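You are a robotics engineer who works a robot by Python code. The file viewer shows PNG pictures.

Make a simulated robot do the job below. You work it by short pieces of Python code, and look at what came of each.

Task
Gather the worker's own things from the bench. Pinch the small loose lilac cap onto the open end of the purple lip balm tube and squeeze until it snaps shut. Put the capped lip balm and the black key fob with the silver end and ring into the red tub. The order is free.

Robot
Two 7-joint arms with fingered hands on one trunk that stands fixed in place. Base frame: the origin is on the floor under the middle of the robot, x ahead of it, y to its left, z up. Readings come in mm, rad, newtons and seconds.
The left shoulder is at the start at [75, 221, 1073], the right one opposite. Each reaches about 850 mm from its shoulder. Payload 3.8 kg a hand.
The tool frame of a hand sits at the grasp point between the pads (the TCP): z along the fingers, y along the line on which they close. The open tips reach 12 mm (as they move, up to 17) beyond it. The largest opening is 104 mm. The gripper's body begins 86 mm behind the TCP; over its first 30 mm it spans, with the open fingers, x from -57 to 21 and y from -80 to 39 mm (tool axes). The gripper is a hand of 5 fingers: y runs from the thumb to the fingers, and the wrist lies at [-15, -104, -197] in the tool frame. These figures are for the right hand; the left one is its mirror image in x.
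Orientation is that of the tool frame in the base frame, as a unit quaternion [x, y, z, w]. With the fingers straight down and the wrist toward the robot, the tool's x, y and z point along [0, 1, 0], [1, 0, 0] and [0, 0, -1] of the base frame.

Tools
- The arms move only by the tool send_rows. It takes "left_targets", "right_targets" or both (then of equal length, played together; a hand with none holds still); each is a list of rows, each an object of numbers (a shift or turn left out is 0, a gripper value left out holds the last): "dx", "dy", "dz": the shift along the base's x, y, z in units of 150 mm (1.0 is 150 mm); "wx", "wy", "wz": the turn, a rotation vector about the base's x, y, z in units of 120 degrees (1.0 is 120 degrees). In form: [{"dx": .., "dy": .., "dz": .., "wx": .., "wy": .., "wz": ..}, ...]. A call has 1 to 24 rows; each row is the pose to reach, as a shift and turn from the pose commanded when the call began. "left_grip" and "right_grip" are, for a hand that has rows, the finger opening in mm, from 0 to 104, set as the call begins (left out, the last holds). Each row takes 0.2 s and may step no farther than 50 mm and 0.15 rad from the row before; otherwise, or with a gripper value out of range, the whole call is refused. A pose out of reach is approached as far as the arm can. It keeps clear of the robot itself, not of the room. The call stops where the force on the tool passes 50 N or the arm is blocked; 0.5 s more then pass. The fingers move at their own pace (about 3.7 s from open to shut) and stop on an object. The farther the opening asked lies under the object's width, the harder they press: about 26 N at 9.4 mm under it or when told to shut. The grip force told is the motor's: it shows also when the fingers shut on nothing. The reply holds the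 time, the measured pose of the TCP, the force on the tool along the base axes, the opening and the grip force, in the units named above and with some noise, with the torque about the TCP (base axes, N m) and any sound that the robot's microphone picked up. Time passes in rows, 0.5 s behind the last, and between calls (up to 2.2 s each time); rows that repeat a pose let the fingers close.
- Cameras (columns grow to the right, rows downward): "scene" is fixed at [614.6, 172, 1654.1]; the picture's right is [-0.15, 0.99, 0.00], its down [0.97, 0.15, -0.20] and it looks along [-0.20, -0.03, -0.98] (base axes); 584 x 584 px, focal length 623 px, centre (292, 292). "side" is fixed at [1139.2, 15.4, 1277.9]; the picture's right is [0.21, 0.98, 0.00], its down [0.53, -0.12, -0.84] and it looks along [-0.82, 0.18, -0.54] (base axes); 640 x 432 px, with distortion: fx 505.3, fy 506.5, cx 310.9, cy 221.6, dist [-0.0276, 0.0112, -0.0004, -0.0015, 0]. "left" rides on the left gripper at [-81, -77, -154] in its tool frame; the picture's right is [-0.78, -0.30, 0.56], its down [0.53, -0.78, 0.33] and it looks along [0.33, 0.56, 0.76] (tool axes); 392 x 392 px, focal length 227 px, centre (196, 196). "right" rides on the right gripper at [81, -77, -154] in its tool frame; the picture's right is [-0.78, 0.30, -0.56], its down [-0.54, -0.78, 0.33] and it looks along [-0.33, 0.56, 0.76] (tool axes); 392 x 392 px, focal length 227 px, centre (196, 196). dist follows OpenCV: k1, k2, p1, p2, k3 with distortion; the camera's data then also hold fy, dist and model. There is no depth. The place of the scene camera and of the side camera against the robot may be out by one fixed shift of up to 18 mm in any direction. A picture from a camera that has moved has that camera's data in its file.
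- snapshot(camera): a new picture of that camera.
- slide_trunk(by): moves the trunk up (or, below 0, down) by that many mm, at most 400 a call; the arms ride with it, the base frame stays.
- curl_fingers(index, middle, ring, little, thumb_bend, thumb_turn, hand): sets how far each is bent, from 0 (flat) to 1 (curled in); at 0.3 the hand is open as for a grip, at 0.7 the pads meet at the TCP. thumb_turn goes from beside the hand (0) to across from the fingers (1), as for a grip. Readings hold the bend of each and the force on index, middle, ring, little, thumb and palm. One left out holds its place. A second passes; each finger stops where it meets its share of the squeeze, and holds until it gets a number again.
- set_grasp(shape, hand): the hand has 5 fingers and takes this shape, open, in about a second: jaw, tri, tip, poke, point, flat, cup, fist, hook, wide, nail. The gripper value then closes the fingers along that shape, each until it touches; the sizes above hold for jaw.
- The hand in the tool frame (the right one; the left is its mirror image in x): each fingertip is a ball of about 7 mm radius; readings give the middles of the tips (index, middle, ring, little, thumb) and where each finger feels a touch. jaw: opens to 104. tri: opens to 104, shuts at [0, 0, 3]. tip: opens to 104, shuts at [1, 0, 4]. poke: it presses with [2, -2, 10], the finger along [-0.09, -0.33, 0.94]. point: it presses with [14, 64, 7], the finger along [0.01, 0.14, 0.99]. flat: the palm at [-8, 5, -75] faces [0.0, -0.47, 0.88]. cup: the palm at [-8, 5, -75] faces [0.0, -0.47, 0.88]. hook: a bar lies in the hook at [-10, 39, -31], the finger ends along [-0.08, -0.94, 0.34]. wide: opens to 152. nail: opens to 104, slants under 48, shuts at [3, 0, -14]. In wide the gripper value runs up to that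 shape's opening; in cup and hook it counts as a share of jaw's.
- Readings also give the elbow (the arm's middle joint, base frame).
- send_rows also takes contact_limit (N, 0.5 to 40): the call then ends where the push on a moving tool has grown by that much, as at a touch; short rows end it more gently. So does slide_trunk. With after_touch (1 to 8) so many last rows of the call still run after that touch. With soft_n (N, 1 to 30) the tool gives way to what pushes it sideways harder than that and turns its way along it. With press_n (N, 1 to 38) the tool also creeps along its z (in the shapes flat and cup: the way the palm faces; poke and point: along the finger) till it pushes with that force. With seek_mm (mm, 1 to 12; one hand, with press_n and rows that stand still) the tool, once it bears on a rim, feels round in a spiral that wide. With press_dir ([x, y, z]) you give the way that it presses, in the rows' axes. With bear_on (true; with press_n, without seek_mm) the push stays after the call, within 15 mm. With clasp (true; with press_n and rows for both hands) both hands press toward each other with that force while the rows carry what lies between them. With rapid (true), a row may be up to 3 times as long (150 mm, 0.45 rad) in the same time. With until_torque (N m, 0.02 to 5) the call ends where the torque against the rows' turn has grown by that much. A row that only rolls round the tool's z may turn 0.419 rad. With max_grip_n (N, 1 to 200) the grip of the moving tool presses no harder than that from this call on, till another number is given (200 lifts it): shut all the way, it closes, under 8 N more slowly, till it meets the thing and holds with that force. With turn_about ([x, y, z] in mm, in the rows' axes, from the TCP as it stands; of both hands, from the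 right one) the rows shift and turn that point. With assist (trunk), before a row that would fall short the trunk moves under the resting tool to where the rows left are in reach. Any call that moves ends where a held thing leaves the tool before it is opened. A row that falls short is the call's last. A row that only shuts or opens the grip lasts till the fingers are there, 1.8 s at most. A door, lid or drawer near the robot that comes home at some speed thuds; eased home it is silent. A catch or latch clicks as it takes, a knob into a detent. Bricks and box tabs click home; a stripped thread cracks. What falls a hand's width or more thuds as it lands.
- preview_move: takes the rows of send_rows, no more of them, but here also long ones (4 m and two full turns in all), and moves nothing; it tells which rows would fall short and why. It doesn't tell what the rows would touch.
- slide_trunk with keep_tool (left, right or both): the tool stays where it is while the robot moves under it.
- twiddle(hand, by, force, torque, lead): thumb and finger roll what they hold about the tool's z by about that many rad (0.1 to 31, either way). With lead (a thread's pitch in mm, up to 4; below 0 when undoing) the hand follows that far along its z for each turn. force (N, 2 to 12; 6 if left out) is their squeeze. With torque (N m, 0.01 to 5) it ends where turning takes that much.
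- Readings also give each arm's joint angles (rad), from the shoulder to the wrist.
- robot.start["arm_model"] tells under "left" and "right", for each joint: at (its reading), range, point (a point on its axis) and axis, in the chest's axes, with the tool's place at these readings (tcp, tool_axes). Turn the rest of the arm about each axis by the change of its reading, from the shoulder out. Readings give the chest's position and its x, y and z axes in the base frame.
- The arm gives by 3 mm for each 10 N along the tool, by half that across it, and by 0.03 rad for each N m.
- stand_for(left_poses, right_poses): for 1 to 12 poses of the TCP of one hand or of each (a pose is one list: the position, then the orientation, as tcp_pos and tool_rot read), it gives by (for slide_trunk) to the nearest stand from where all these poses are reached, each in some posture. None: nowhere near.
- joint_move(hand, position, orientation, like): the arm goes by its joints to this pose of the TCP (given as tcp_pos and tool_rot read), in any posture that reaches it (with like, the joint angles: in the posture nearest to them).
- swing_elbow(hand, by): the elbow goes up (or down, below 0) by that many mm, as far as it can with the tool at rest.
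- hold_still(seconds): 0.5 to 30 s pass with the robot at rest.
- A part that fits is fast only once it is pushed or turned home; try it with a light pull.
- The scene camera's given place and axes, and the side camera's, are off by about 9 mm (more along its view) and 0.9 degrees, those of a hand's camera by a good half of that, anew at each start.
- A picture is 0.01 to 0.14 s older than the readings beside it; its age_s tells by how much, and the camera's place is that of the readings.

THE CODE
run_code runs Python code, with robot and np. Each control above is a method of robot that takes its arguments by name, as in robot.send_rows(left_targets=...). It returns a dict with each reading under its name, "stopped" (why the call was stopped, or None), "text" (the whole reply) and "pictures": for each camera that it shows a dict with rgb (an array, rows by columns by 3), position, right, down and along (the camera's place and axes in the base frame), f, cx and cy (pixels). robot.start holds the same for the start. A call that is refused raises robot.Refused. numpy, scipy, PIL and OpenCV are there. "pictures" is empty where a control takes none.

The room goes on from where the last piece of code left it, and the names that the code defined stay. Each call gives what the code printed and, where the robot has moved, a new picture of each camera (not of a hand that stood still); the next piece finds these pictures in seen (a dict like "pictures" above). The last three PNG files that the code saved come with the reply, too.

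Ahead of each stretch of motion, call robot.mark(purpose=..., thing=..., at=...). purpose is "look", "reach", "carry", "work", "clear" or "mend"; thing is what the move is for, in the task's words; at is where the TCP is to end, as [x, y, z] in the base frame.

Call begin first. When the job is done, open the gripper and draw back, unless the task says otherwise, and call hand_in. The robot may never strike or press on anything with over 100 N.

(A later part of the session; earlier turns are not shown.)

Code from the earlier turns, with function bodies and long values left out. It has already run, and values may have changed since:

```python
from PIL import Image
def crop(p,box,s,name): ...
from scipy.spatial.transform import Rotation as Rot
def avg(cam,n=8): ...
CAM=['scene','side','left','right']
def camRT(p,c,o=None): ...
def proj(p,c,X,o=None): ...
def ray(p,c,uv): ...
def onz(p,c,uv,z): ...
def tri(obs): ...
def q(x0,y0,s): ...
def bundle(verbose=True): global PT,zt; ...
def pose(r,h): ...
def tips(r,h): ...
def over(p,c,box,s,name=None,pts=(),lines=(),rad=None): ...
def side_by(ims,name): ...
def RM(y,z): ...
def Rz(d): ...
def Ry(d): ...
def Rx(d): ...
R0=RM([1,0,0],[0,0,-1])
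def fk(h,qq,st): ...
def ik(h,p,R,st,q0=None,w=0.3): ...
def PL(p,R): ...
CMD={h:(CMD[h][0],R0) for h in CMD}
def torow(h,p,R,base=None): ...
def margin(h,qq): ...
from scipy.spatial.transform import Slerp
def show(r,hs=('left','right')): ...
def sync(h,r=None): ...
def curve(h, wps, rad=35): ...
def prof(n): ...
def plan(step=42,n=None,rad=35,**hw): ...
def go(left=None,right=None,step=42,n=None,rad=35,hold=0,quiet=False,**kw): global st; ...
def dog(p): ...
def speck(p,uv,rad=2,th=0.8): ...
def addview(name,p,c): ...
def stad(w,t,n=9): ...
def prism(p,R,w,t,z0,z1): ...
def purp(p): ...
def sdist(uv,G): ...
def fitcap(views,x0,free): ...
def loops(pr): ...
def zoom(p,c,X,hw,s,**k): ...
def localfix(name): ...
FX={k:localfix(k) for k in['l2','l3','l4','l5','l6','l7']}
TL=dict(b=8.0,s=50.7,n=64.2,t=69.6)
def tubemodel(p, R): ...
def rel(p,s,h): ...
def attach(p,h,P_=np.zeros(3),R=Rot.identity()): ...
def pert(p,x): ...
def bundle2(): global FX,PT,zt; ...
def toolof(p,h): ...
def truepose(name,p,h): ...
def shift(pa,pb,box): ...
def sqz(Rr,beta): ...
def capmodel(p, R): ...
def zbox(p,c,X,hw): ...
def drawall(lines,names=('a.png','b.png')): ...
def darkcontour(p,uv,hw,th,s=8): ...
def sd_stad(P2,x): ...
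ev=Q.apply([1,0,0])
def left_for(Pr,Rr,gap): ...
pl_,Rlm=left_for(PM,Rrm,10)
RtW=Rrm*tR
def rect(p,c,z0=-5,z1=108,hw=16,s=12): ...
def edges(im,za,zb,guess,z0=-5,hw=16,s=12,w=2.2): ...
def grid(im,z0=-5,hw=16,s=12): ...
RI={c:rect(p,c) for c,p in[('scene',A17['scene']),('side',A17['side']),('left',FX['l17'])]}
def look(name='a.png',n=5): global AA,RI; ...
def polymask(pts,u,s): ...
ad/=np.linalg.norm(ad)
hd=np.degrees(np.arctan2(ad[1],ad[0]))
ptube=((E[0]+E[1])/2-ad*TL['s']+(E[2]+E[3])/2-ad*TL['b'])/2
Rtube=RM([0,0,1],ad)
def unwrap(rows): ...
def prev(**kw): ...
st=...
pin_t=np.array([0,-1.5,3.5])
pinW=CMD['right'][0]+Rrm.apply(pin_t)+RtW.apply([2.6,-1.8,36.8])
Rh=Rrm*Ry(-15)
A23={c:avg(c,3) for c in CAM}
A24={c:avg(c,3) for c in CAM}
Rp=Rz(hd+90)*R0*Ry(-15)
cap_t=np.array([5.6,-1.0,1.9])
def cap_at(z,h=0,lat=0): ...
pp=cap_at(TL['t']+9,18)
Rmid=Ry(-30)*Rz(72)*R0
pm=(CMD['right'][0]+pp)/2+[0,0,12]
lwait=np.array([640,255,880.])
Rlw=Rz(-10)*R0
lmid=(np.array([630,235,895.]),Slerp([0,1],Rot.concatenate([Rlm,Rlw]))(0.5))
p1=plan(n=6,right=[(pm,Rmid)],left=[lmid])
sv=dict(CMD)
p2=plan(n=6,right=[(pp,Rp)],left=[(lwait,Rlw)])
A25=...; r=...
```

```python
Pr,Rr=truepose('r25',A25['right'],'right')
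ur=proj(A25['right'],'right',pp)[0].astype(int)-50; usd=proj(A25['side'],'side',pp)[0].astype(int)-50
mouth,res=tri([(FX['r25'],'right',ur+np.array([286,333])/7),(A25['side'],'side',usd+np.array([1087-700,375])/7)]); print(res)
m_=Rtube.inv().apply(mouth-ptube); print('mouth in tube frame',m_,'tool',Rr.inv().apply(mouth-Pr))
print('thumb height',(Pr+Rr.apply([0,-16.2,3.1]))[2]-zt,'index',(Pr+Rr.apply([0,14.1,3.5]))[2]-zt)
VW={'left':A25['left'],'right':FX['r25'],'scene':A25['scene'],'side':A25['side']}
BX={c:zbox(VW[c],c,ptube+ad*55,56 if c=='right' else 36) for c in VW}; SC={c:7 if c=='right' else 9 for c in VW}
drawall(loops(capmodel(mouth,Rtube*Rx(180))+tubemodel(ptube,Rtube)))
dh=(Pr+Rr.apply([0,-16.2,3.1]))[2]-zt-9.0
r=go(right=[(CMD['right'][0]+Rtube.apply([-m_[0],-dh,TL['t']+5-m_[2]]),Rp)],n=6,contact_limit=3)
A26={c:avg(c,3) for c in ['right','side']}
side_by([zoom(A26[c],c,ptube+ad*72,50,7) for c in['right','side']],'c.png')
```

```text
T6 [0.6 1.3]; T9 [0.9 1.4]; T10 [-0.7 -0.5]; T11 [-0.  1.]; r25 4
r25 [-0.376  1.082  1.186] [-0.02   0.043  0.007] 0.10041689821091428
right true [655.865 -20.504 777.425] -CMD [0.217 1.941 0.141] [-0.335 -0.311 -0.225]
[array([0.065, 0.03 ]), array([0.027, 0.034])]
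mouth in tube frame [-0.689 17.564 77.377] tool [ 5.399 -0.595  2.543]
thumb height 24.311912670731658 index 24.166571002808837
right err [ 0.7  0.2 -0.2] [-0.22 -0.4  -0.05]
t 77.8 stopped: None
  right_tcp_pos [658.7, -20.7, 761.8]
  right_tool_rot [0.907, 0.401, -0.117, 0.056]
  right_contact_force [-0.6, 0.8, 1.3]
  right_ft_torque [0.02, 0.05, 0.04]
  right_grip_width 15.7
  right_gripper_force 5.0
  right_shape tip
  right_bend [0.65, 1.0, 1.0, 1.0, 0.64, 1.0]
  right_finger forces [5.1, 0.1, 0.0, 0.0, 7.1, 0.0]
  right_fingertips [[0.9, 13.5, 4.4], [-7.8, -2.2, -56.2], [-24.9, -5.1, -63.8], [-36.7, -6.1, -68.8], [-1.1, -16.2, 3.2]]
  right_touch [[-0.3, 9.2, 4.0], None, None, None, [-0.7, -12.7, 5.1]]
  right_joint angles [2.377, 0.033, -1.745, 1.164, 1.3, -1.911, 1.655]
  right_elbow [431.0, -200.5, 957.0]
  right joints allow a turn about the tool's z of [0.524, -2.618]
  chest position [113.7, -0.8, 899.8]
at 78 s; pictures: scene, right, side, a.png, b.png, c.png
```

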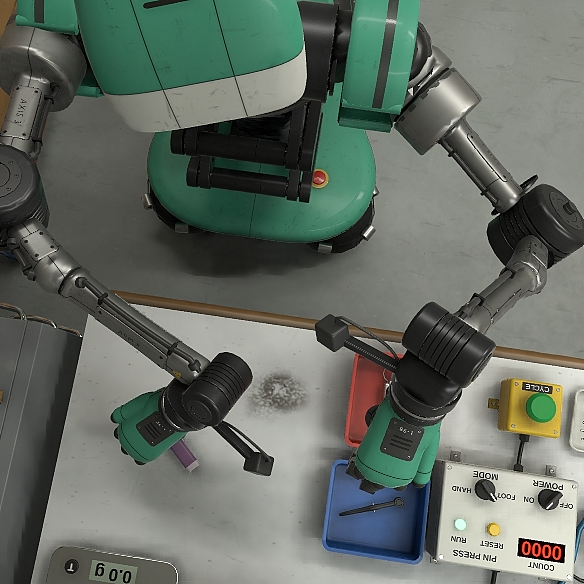

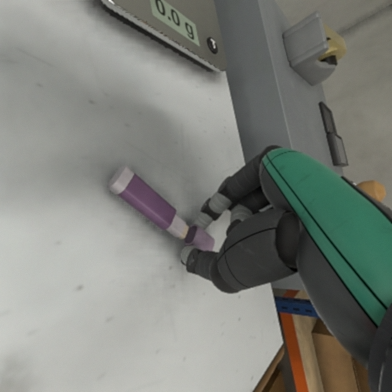

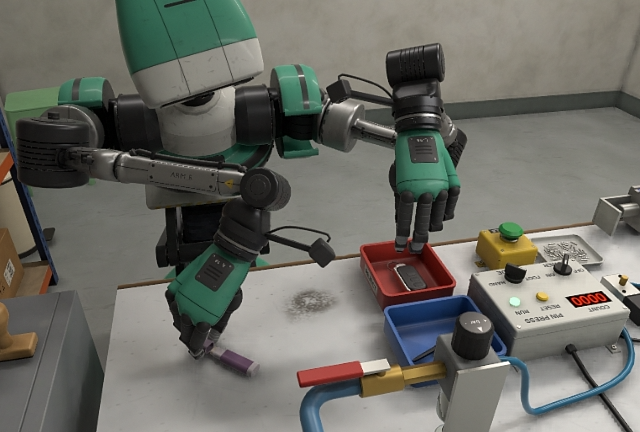

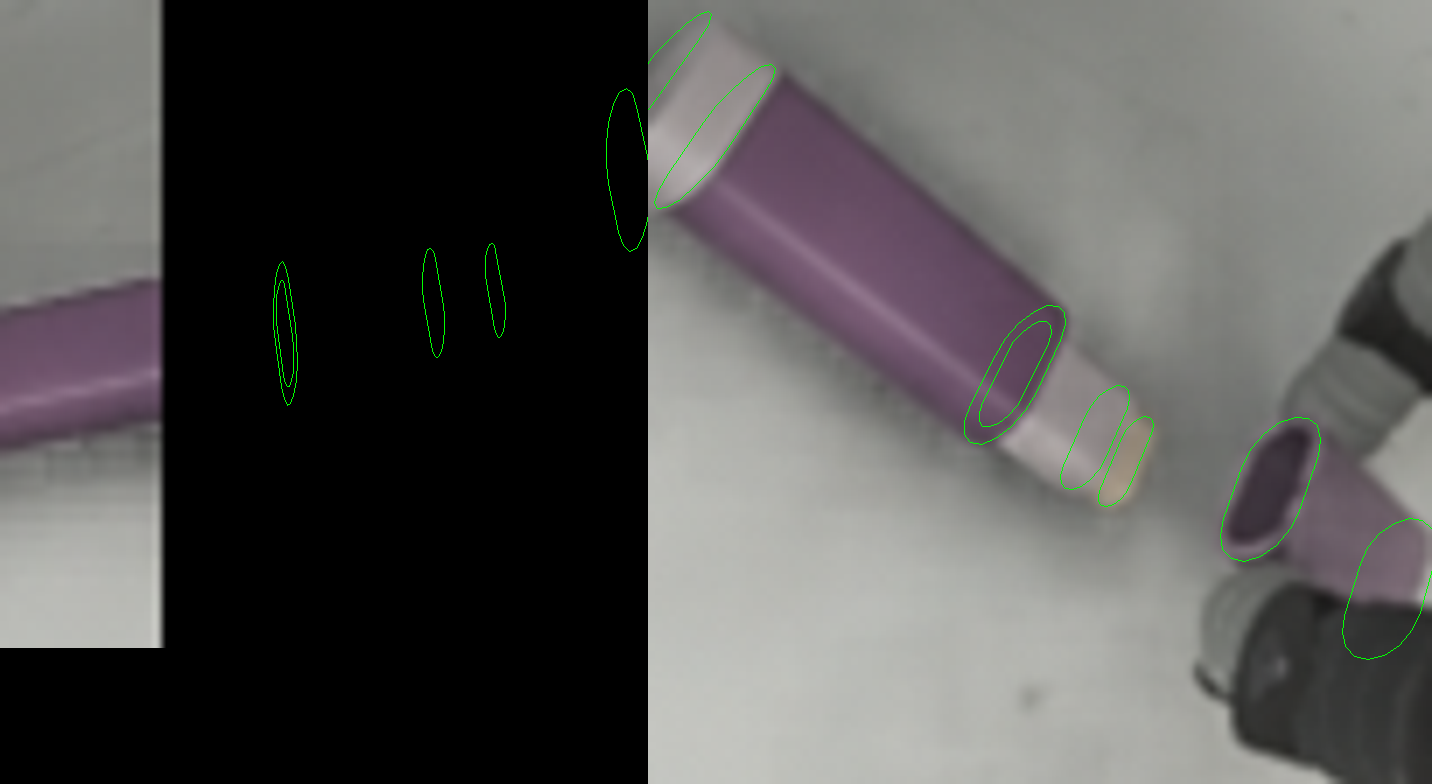

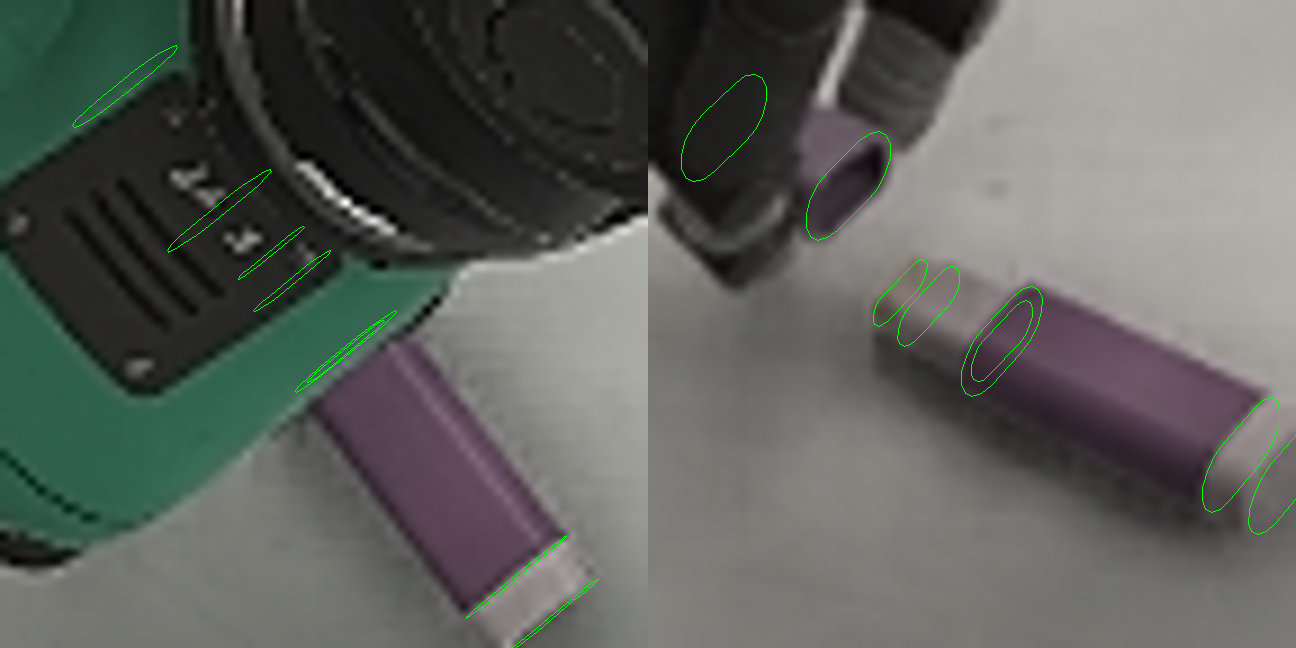

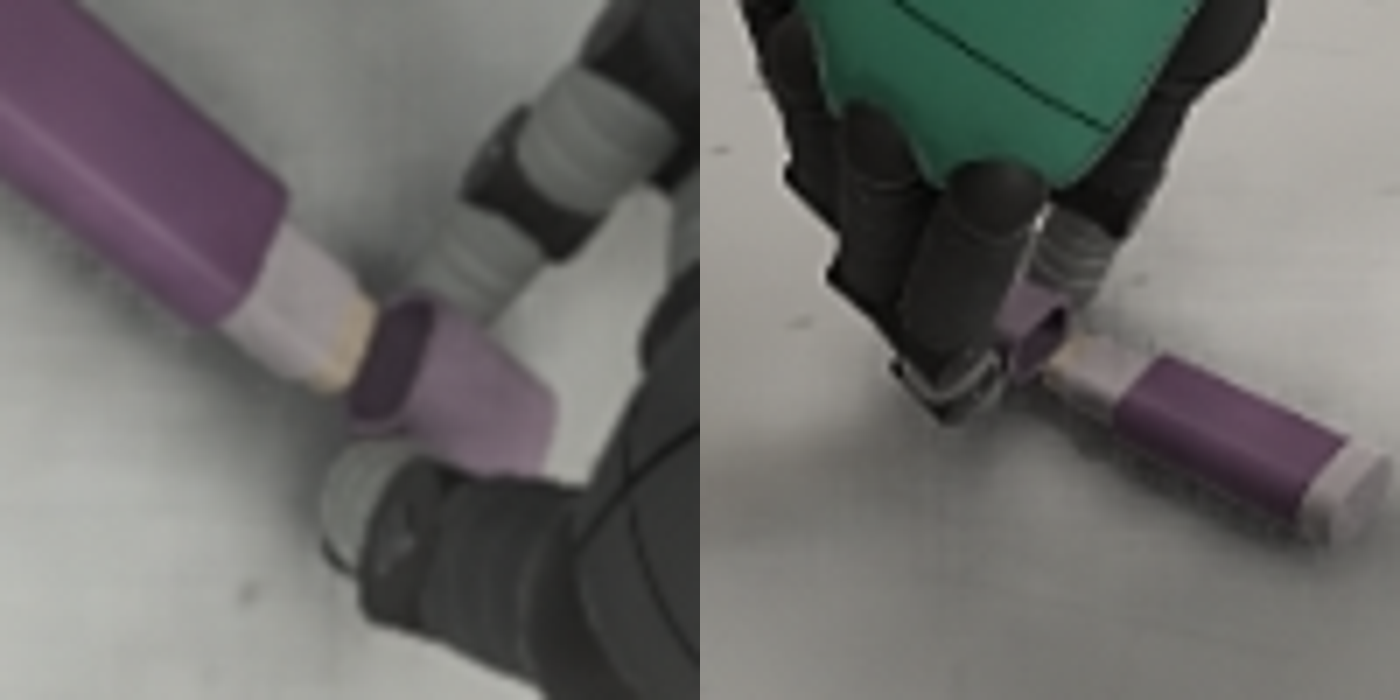

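```python
r=go(right=[(CMD['right'][0]+[0,0,0.5],Rp)],n=1,right_grip=24,quiet=True); print(r['stopped'],r['right_grip_width'],r['right_finger forces'])
pin=CMD['right'][0]+Rp.apply(pin_t); Rp=Rz(hd+90)*R0*Ry(8)
r=go(right=[(pin+3*ad+[0,0,0.6]-Rp.apply(pin_t),Rp)],n=5)
A27={c:avg(c,4) for c in ['right','side','scene']}
Pr,Rr=truepose('r27',A27['right'],'right')
tW=ptube; RtW=Rtube; ev=ad
def look2(A,pr_,name='a.png'):
    global RI
    RI={c:rect(p,c) for c,p in[('right',pr_),('scene',A['scene']),('side',A['side'])]}
    Image.fromarray(np.vstack([grid(v[0]) for v in RI.values()])).save(name); print({c:v[1].round(2).tolist() for c,v in RI.items()})
look2(A27,FX['r27'])
print('tips',RtW.inv().apply(Pr+Rr.apply(np.array(st['right_fingertips'])[[4,0]])-tW))
```

```text
right err [ 0.8  0.1 -1. ] [-0.22 -0.4  -0.05]
None 26.5 [0.7, 0.1, 0.1, 0.1, 1.1, 0.1]
right err [ 0.6  0.4 -0.1] [-0.17 -0.23 -0.15]
t 80.7 stopped: None
  right_tcp_pos [655.7, -23.7, 763.1]
  right_tool_rot [0.912, 0.403, 0.065, -0.026]
  right_contact_force [0.2, -0.3, -0.1]
  right_ft_torque [0.04, 0.04, -0.01]
  right_grip_width 24.9
  right_gripper_force 0.1
  right_shape tip
  right_bend [0.6, 0.93, 0.95, 0.96, 0.61, 1.0]
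  right_finger forces [0.0, 0.0, 0.1, 0.0, 0.0, 0.0]
  right_fingertips [[-0.4, 19.1, 4.3], [-9.6, -4.2, -47.6], [-25.1, -6.9, -55.7], [-36.1, -7.8, -62.0], [0.2, -21.5, 2.9]]
  right_joint angles [2.358, 0.335, -1.66, 1.62, 1.176, -1.721, 2.011]
  right_elbow [423.2, -286.8, 954.3]
  right joints allow a turn about the tool's z of [1.571, -3.491]
  chest position [114.1, -0.8, 899.7]
T6 [1.6 0.3]; T7 [1.3 0.1]; T10 [-0.2 -0.9]; r27 3
r27 [-0.165  0.184  1.63 ] [-0.028  0.031  0.047] 0.038999680841697415
right true [655.618 -23.061 763.84 ] -CMD [0.546 1.044 0.682] [-0.168 -0.126 -0.146]
{'right': [-0.91, -0.42, 0.0], 'scene': [-0.99, -0.17, -0.0], 'side': [-0.83, 0.56, 0.0]}
tips [[-20.096   4.918  83.339]
 [ 20.508   3.595  83.843]]
at 81 s; pictures: scene, right, side, a.png
```

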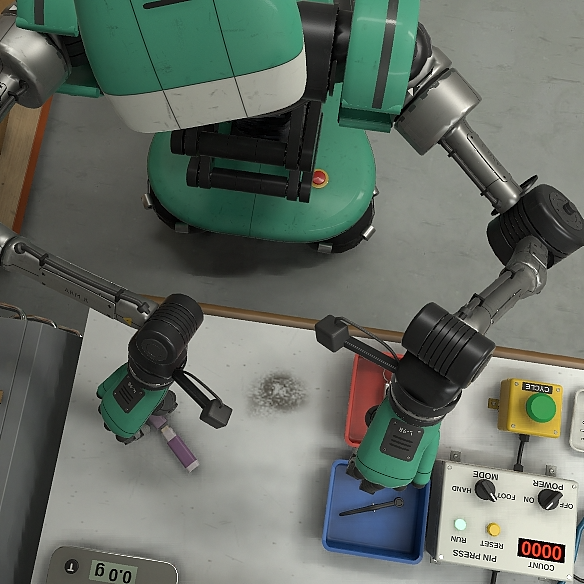

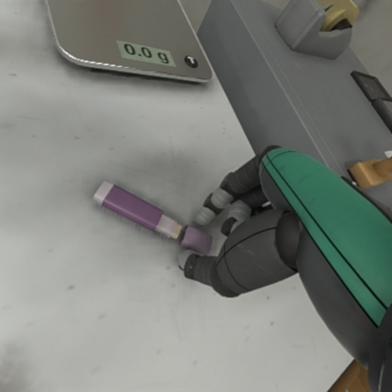

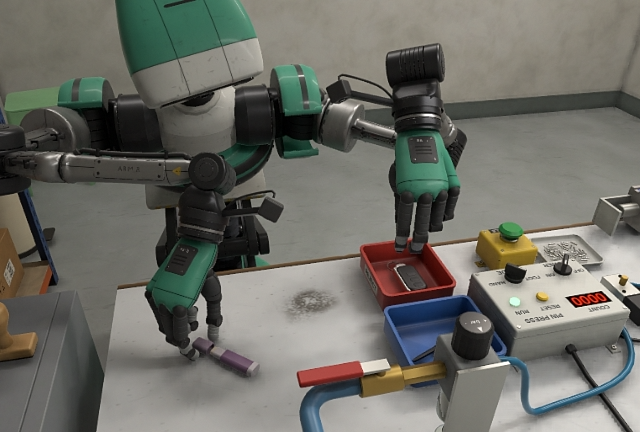

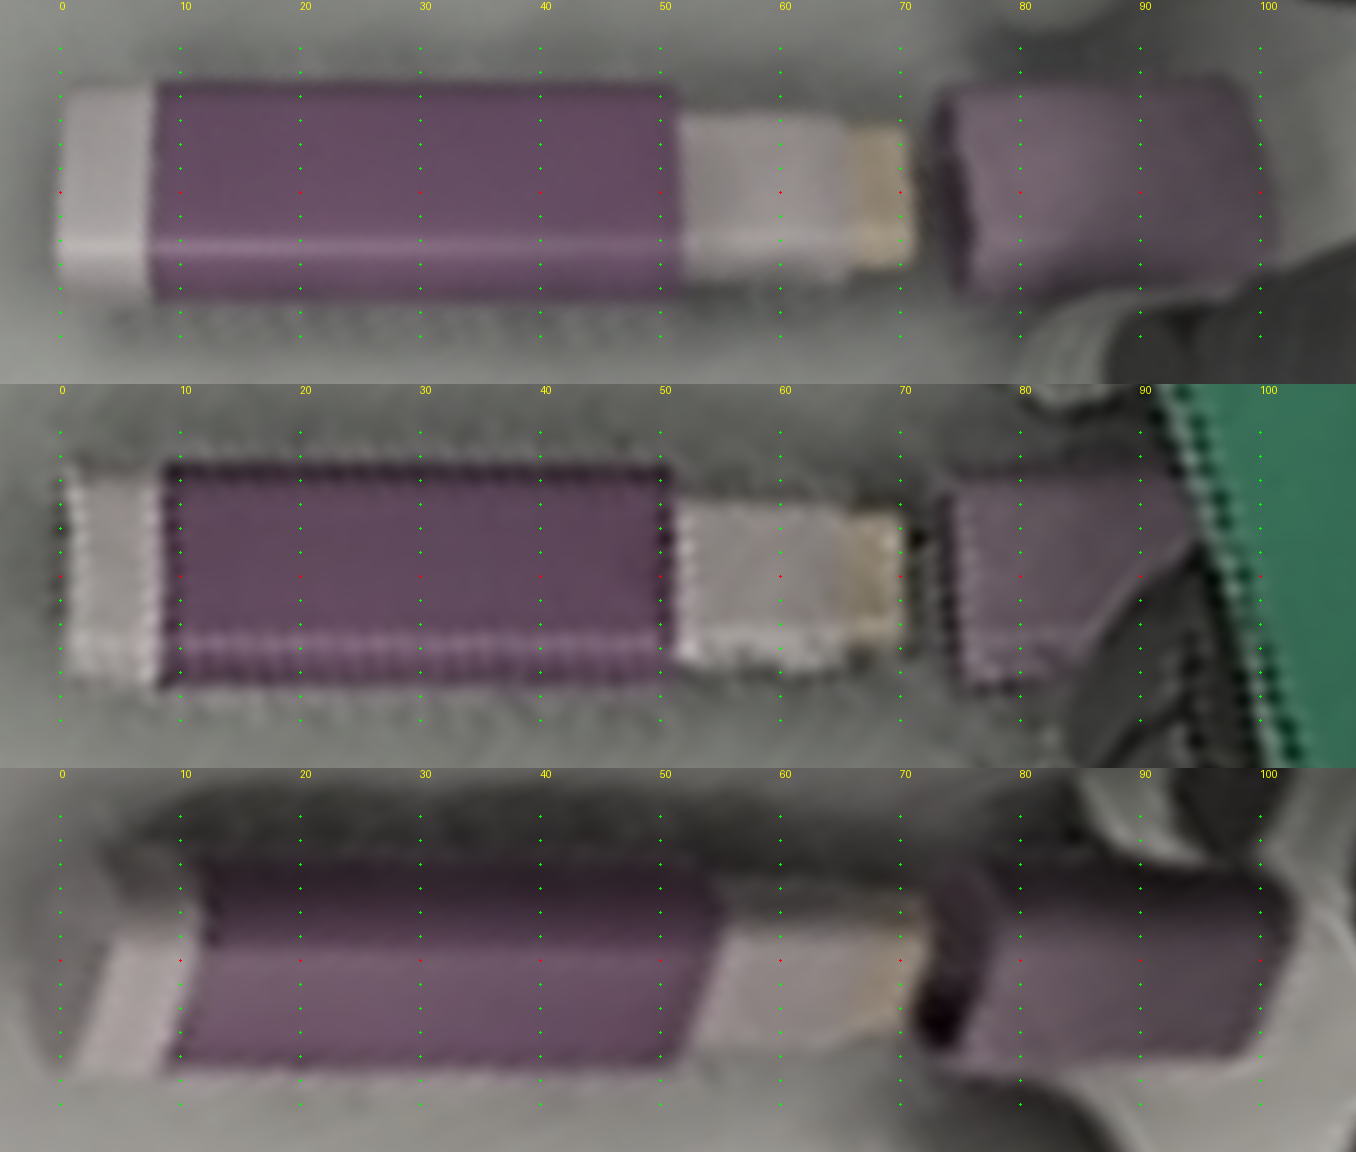

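```python
robot.mark(purpose='work',thing='lilac cap onto the lip balm tube',at=(CMD['right'][0]-23*ad).tolist())
r=go(right=[(CMD['right'][0]+RtW.apply([0.5,-1.1,0]),Rp)],n=1,hold=4,right_grip=0,max_grip_n=3)
def state(k):
    global Pr,Rr,AA
    AA={c:avg(c,4) for c in ['right','side','scene']}
    Pr,Rr=truepose(k,AA['right'],'right'); look2(AA,FX[k])
    print('tips',RtW.inv().apply(Pr+Rr.apply(np.array(st['right_fingertips'])[[4,0]])-tW))
state('r28')
```

```text
right err [-0.   1.1  0.6] [-0.31  0.09 -0.19]
t 82.0 stopped: None
  right_tcp_pos [655.4, -23.3, 762.7]
  right_tool_rot [0.913, 0.403, 0.062, -0.026]
  right_contact_force [0.2, -0.8, 0.1]
  right_mean force [0.05, 0.08, 0.21]
  right_ft_torque [0.02, 0.01, 0.0]
  right_grip_width 15.7
  right_gripper_force 3.0
  right_shape tip
  right_bend [0.63, 0.96, 0.98, 0.99, 0.65, 1.0]
  right_finger forces [3.6, 0.0, 0.0, 0.1, 3.8, 0.0]
  right_fingertips [[0.7, 15.2, 3.4], [-8.8, -3.1, -52.3], [-25.0, -6.9, -59.9], [-35.7, -8.2, -65.7], [-0.2, -14.8, 2.6]]
  right_touch [[0.3, 9.8, 4.1], None, None, None, [-0.2, -9.1, 4.4]]
  right_joint angles [2.356, 0.33, -1.66, 1.614, 1.178, -1.723, 2.009]
  right_elbow [429.8, -288.0, 953.1]
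  right joints allow a turn about the tool's z of [1.571, -3.491]
  chest position [114.1, -0.8, 899.7]
T7 [ 2.  -0.4]; T10 [ 1.5 -1. ]; T11 [ 1.8 -0.6]; r28 3
r28 [-0.033 -0.822  1.34 ] [-0.066  0.005 -0.024] 0.019554145971661403
right true [655.852 -22.172 763.153] -CMD [0.409 2.269 1.095] [-0.31  -0.021 -0.144]
{'right': [-0.9, -0.43, 0.0], 'scene': [-0.99, -0.17, -0.0], 'side': [-0.83, 0.56, 0.0]}
tips [[-13.821   4.492  82.986]
 [ 16.184   3.939  82.062]]
at 82 s; pictures: scene, right, side, a.png
```

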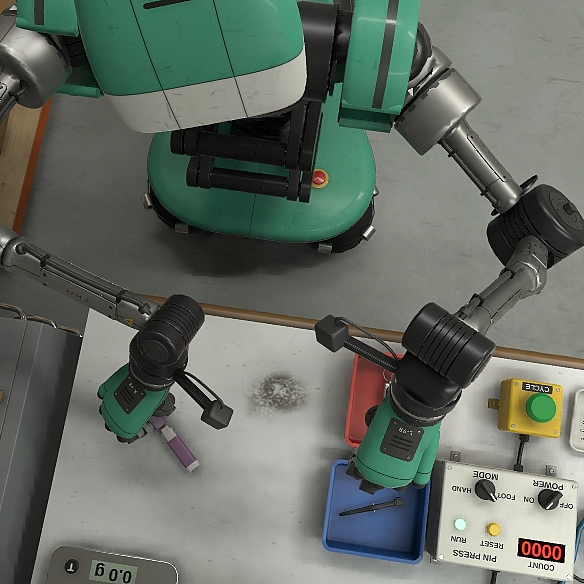

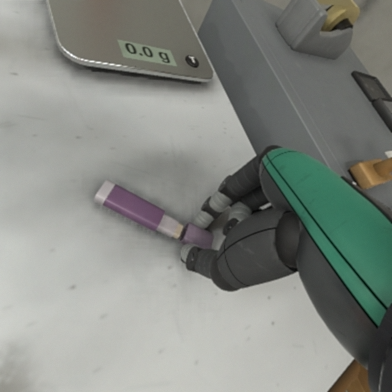

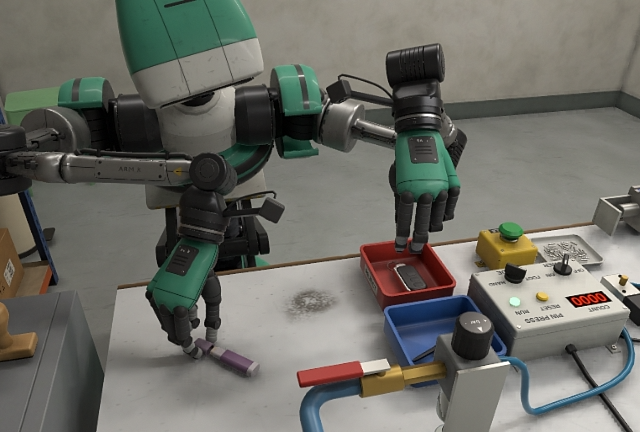

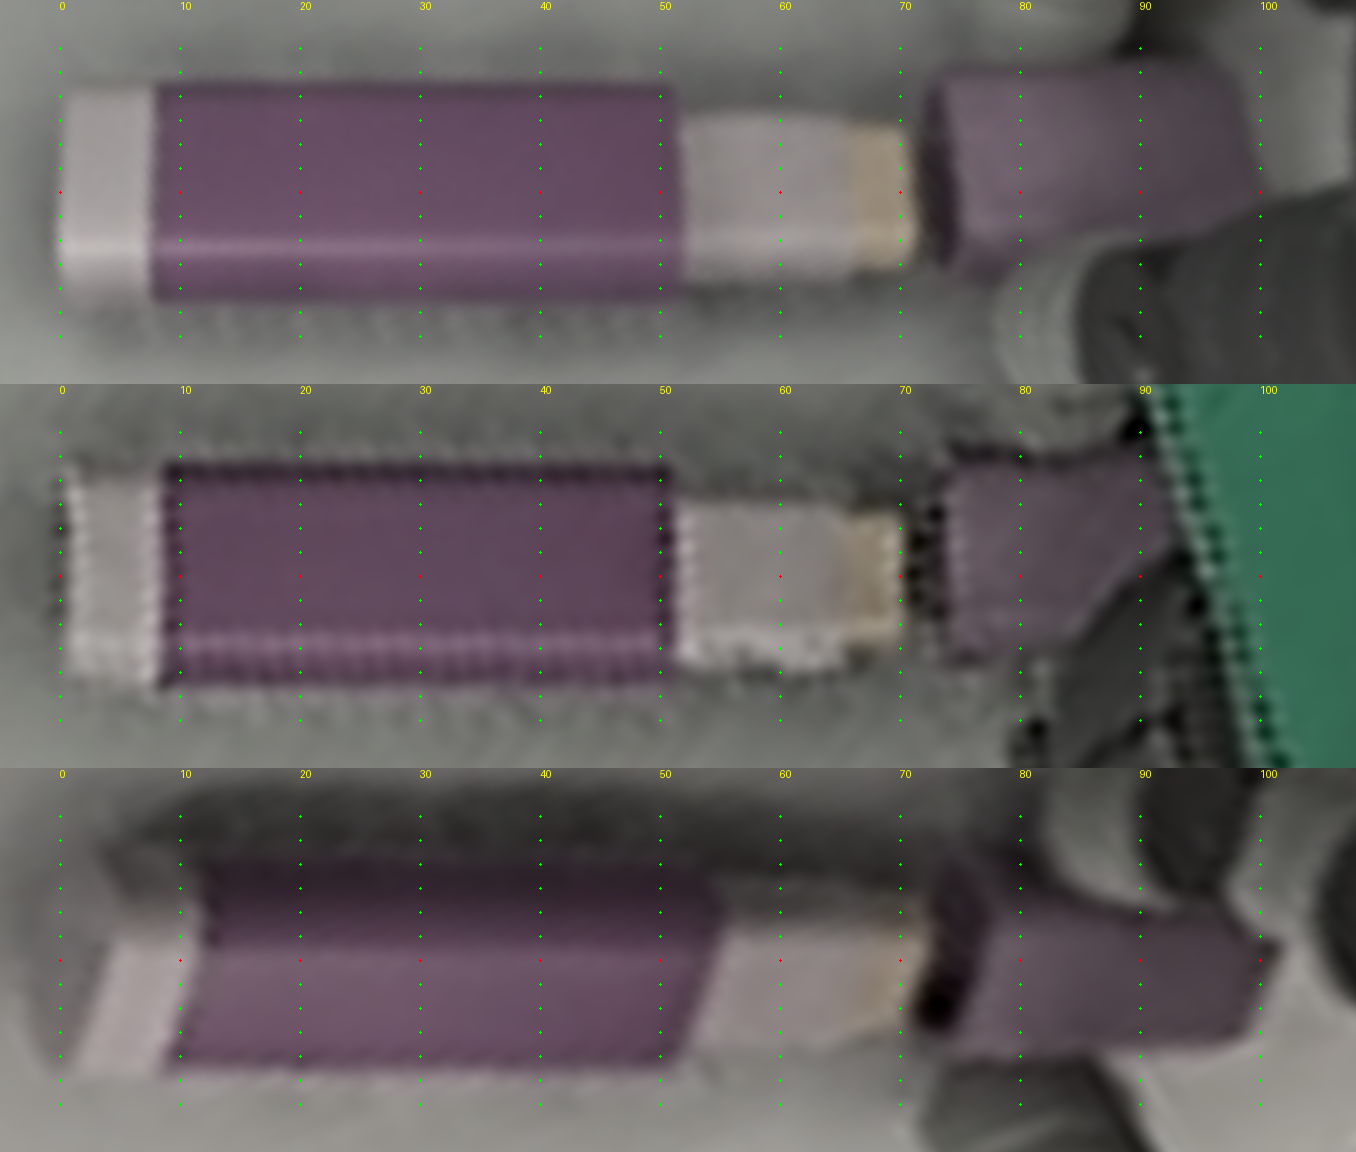

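```python
mo=tW+RtW.apply([1.5,0,73.3]); dR=Rz(-3.2)
p1=mo+dR.apply(CMD['right'][0]-mo)+RtW.apply([-1.5,-0.2,-1.5]); Rp=dR*Rp
r=go(right=[(p1,Rp),(p1-5*ad,Rp)],n=5,rad=3)
state('r29')
```

```text
right err [0.5 0.6 0.5] [-0.26  0.22 -0.22]
t 83.4 stopped: None
  right_tcp_pos [658.7, -17.6, 762.4]
  right_tool_rot [0.924, 0.377, 0.062, -0.025]
  right_contact_force [-1.0, -0.4, 0.6]
  right_ft_torque [-0.01, -0.02, -0.02]
  right_grip_width 14.3
  right_gripper_force 2.9
  right_shape tip
  right_bend [0.63, 0.96, 0.98, 0.99, 0.66, 1.0]
  right_finger forces [3.9, 0.1, 0.1, 0.0, 4.0, 0.1]
  right_fingertips [[0.7, 15.2, 3.4], [-8.8, -3.1, -52.3], [-25.0, -6.9, -59.9], [-34.7, -6.6, -66.0], [-0.2, -14.8, 2.6]]
  right_touch [[0.3, 9.5, 4.5], None, None, None, [0.0, -9.8, 4.0]]
  right_joint angles [2.36, 0.284, -1.67, 1.557, 1.194, -1.742, 2.049]
  right_elbow [426.5, -276.5, 955.4]
  right joints allow a turn about the tool's z of [1.396, -3.491]
  chest position [114.2, -0.5, 901.2]
T6 [ 0.5 -0. ]; T7 [ 0.4 -0.3]; T10 [-1.  -1.2]; r29 3
r29 [0.27  0.616 1.251] [-0.005  0.002  0.032] 0.037645066946897274
right true [659.209 -16.955 763.255] -CMD [1.016 1.233 1.397] [-0.257  0.09  -0.258]
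{'right': [-0.91, -0.41, 0.0], 'scene': [-0.99, -0.17, -0.0], 'side': [-0.83, 0.56, 0.0]}
tips [[-14.806   4.62   76.013]
 [ 15.201   4.013  76.824]]
at 83 s; pictures: scene, right, side, a.png
```

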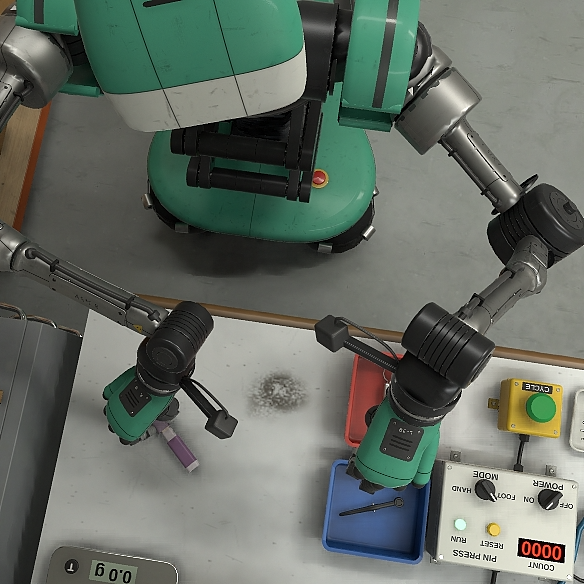

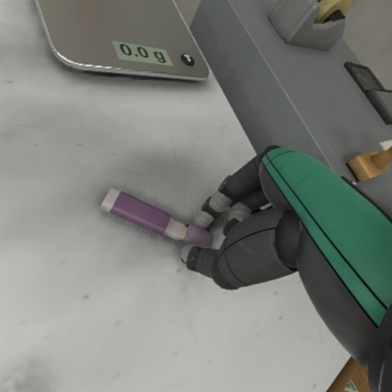

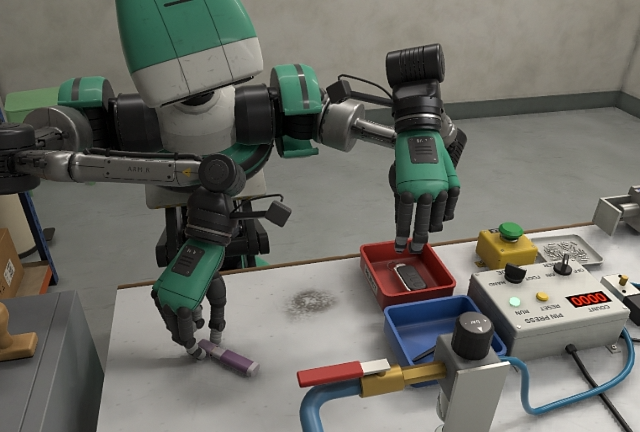

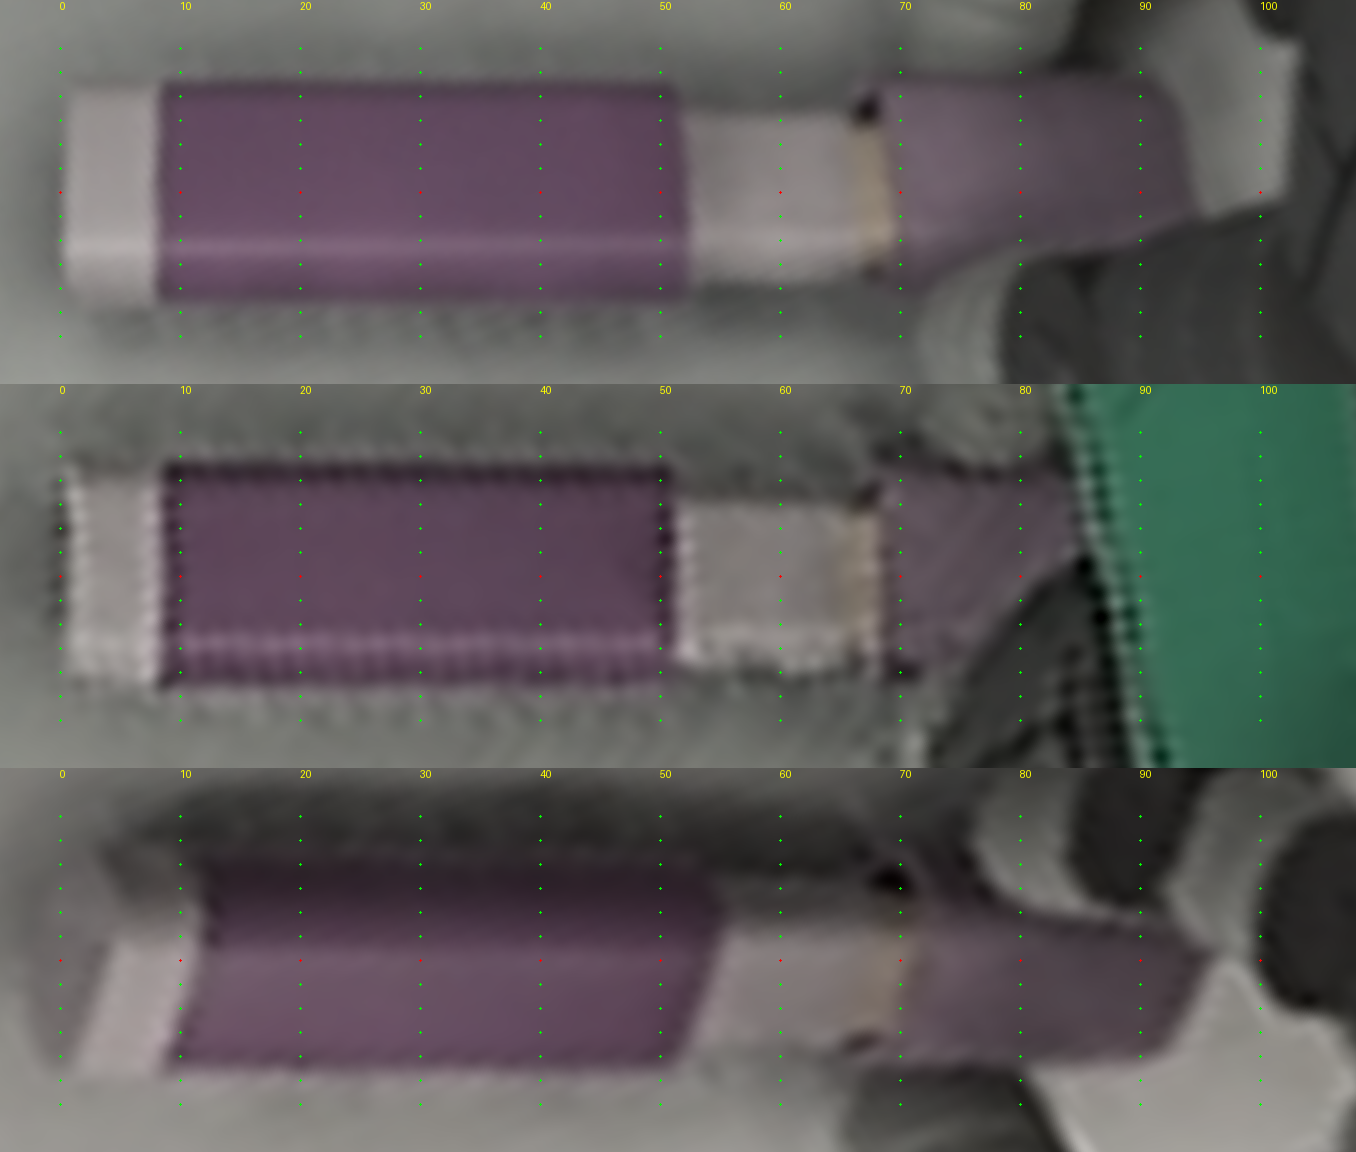

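```python
p1=CMD['right'][0]+RtW.apply([-0.65,0,-0.8])
r=go(right=[(p1,Rp),(p1-7.5*ad,Rp)],n=7,rad=1,quiet=True); print(r['stopped'],r['right_finger forces'],r['right_contact_force'],r.get('heard'))
state('r30')
```

```text
right err [ 1.  -1.4  0.2] [-0.36  0.17 -0.23]
None [3.8, 0.1, 0.0, 0.0, 3.8, 0.0] [0.9, -0.5, 2.5] None
T6 [ 1.3 -0.4]; T7 [ 1.  -0.5]; T10 [-0.3 -1.8]; r30 3
r30 [0.41  0.252 1.795] [-0.013 -0.011  0.014] 0.047255960099623046
right true [663.099 -11.265 762.837] -CMD [-0.186  0.336  0.979] [-0.277  0.067 -0.208]
{'right': [-0.91, -0.42, 0.0], 'scene': [-0.99, -0.17, -0.0], 'side': [-0.83, 0.56, 0.0]}
tips [[-15.494   4.515  68.346]
 [ 15.057   2.983  70.147]]
at 85 s; pictures: scene, right, side, a.png
```

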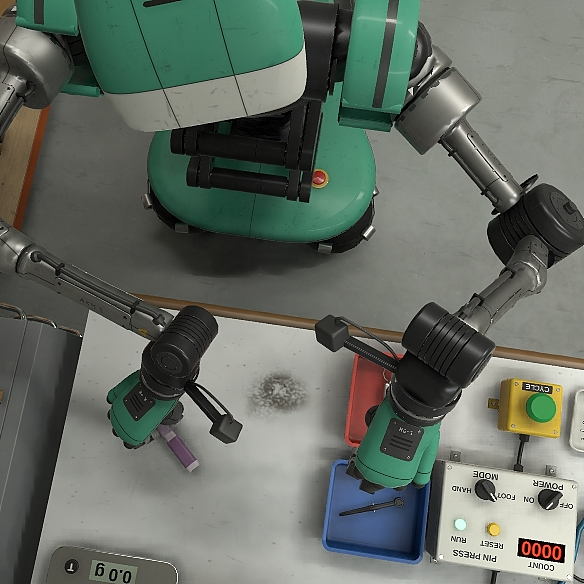

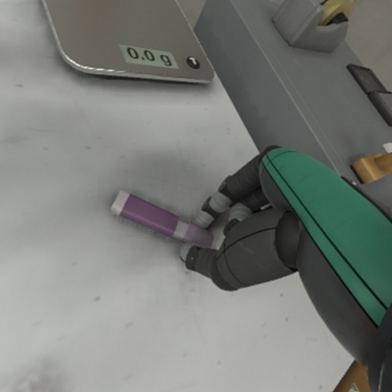

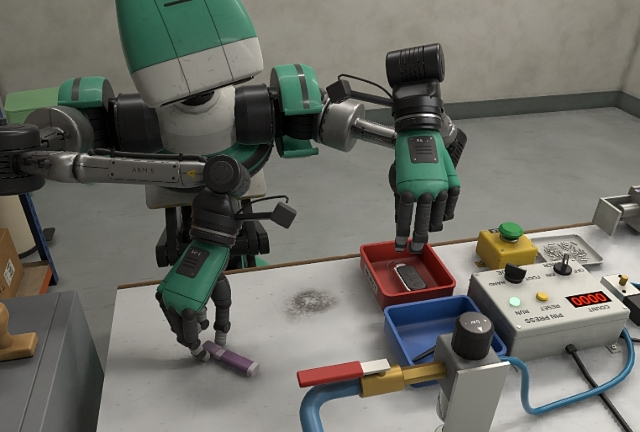

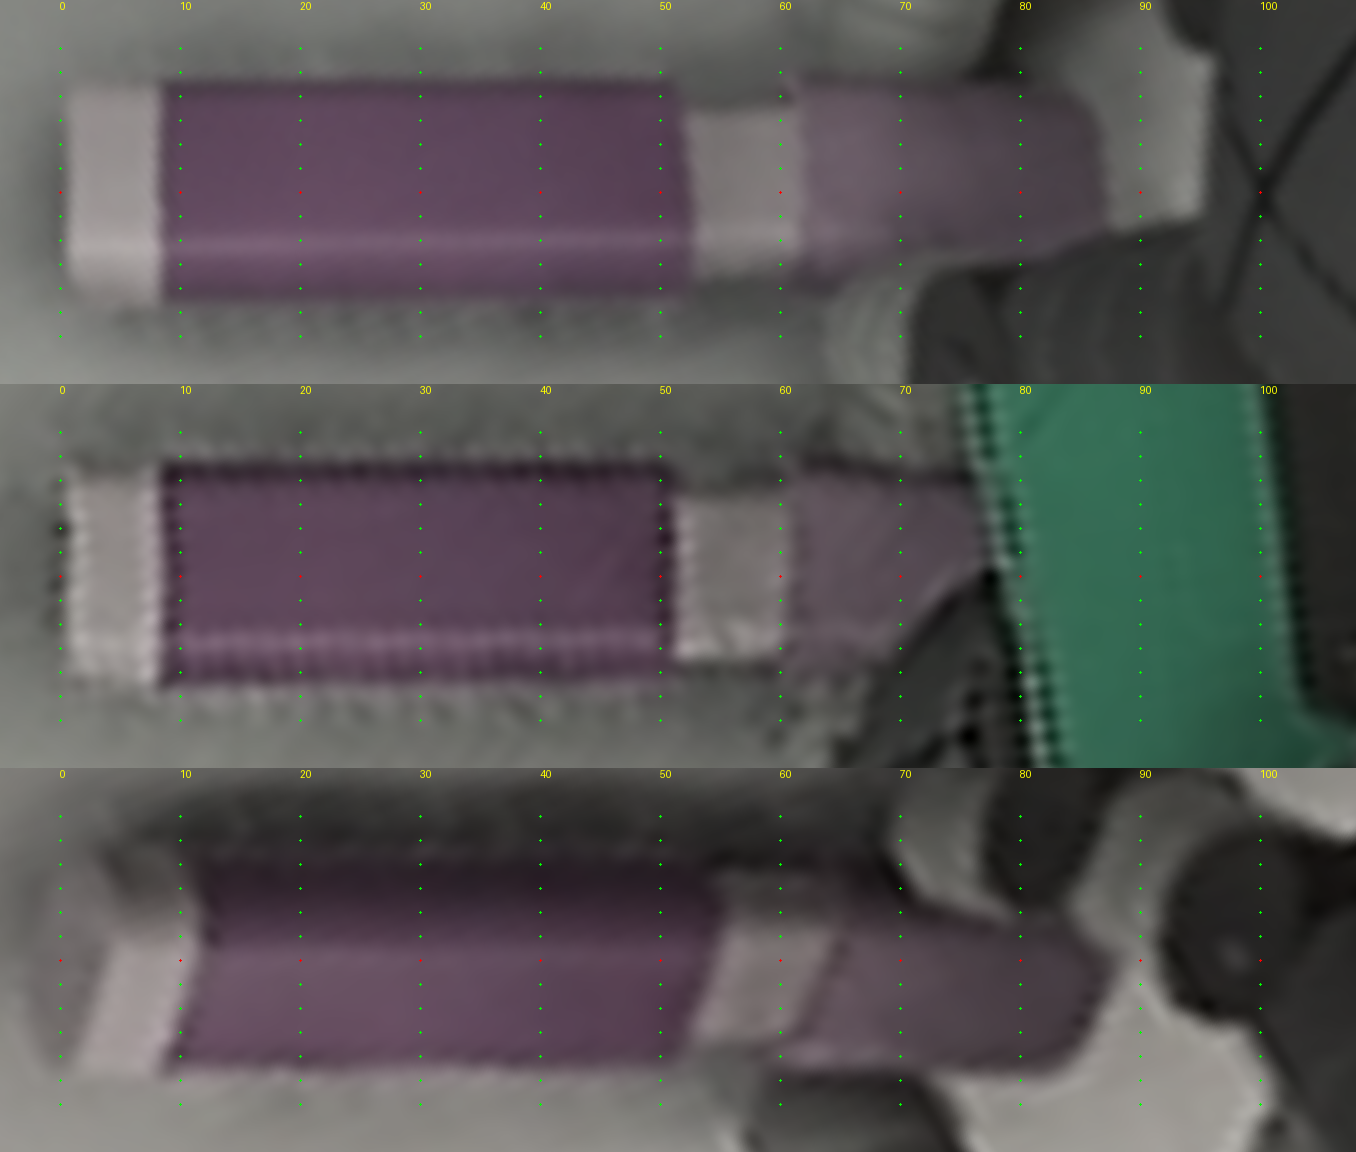

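```python
r=go(right=[(CMD['right'][0]+RtW.apply([0,0.1,-9.0]),Rz(1.0)*Rp)],n=7,quiet=True); Rp=CMD['right'][1]; print(r['stopped'],r['right_finger forces'],r['right_contact_force'],r.get('heard'))
state('r31')
```

```text
right err [ 0.2 -0.1  0.9] [-0.23 -0.31 -0.22]
None [3.6, 0.0, 0.0, 0.1, 4.0, 0.1] [-0.6, -0.3, 1.5] None
T6 [1.7 0.1]; T7 [ 1.4 -0.3]; T10 [-1.  -1.9]; r31 3
r31 [0.33  0.899 2.527] [-0.012  0.017  0.055] 0.05317412086456686
right true [669.831  -3.351 762.96 ] -CMD [0.502 1.582 1.002] [-0.155 -0.322 -0.253]
{'right': [-0.9, -0.43, -0.0], 'scene': [-0.99, -0.17, -0.0], 'side': [-0.83, 0.56, 0.0]}
tips [[-15.924   4.553  57.776]
 [ 13.594   3.823  60.427]]
at 87 s; pictures: scene, right, side, a.png
```

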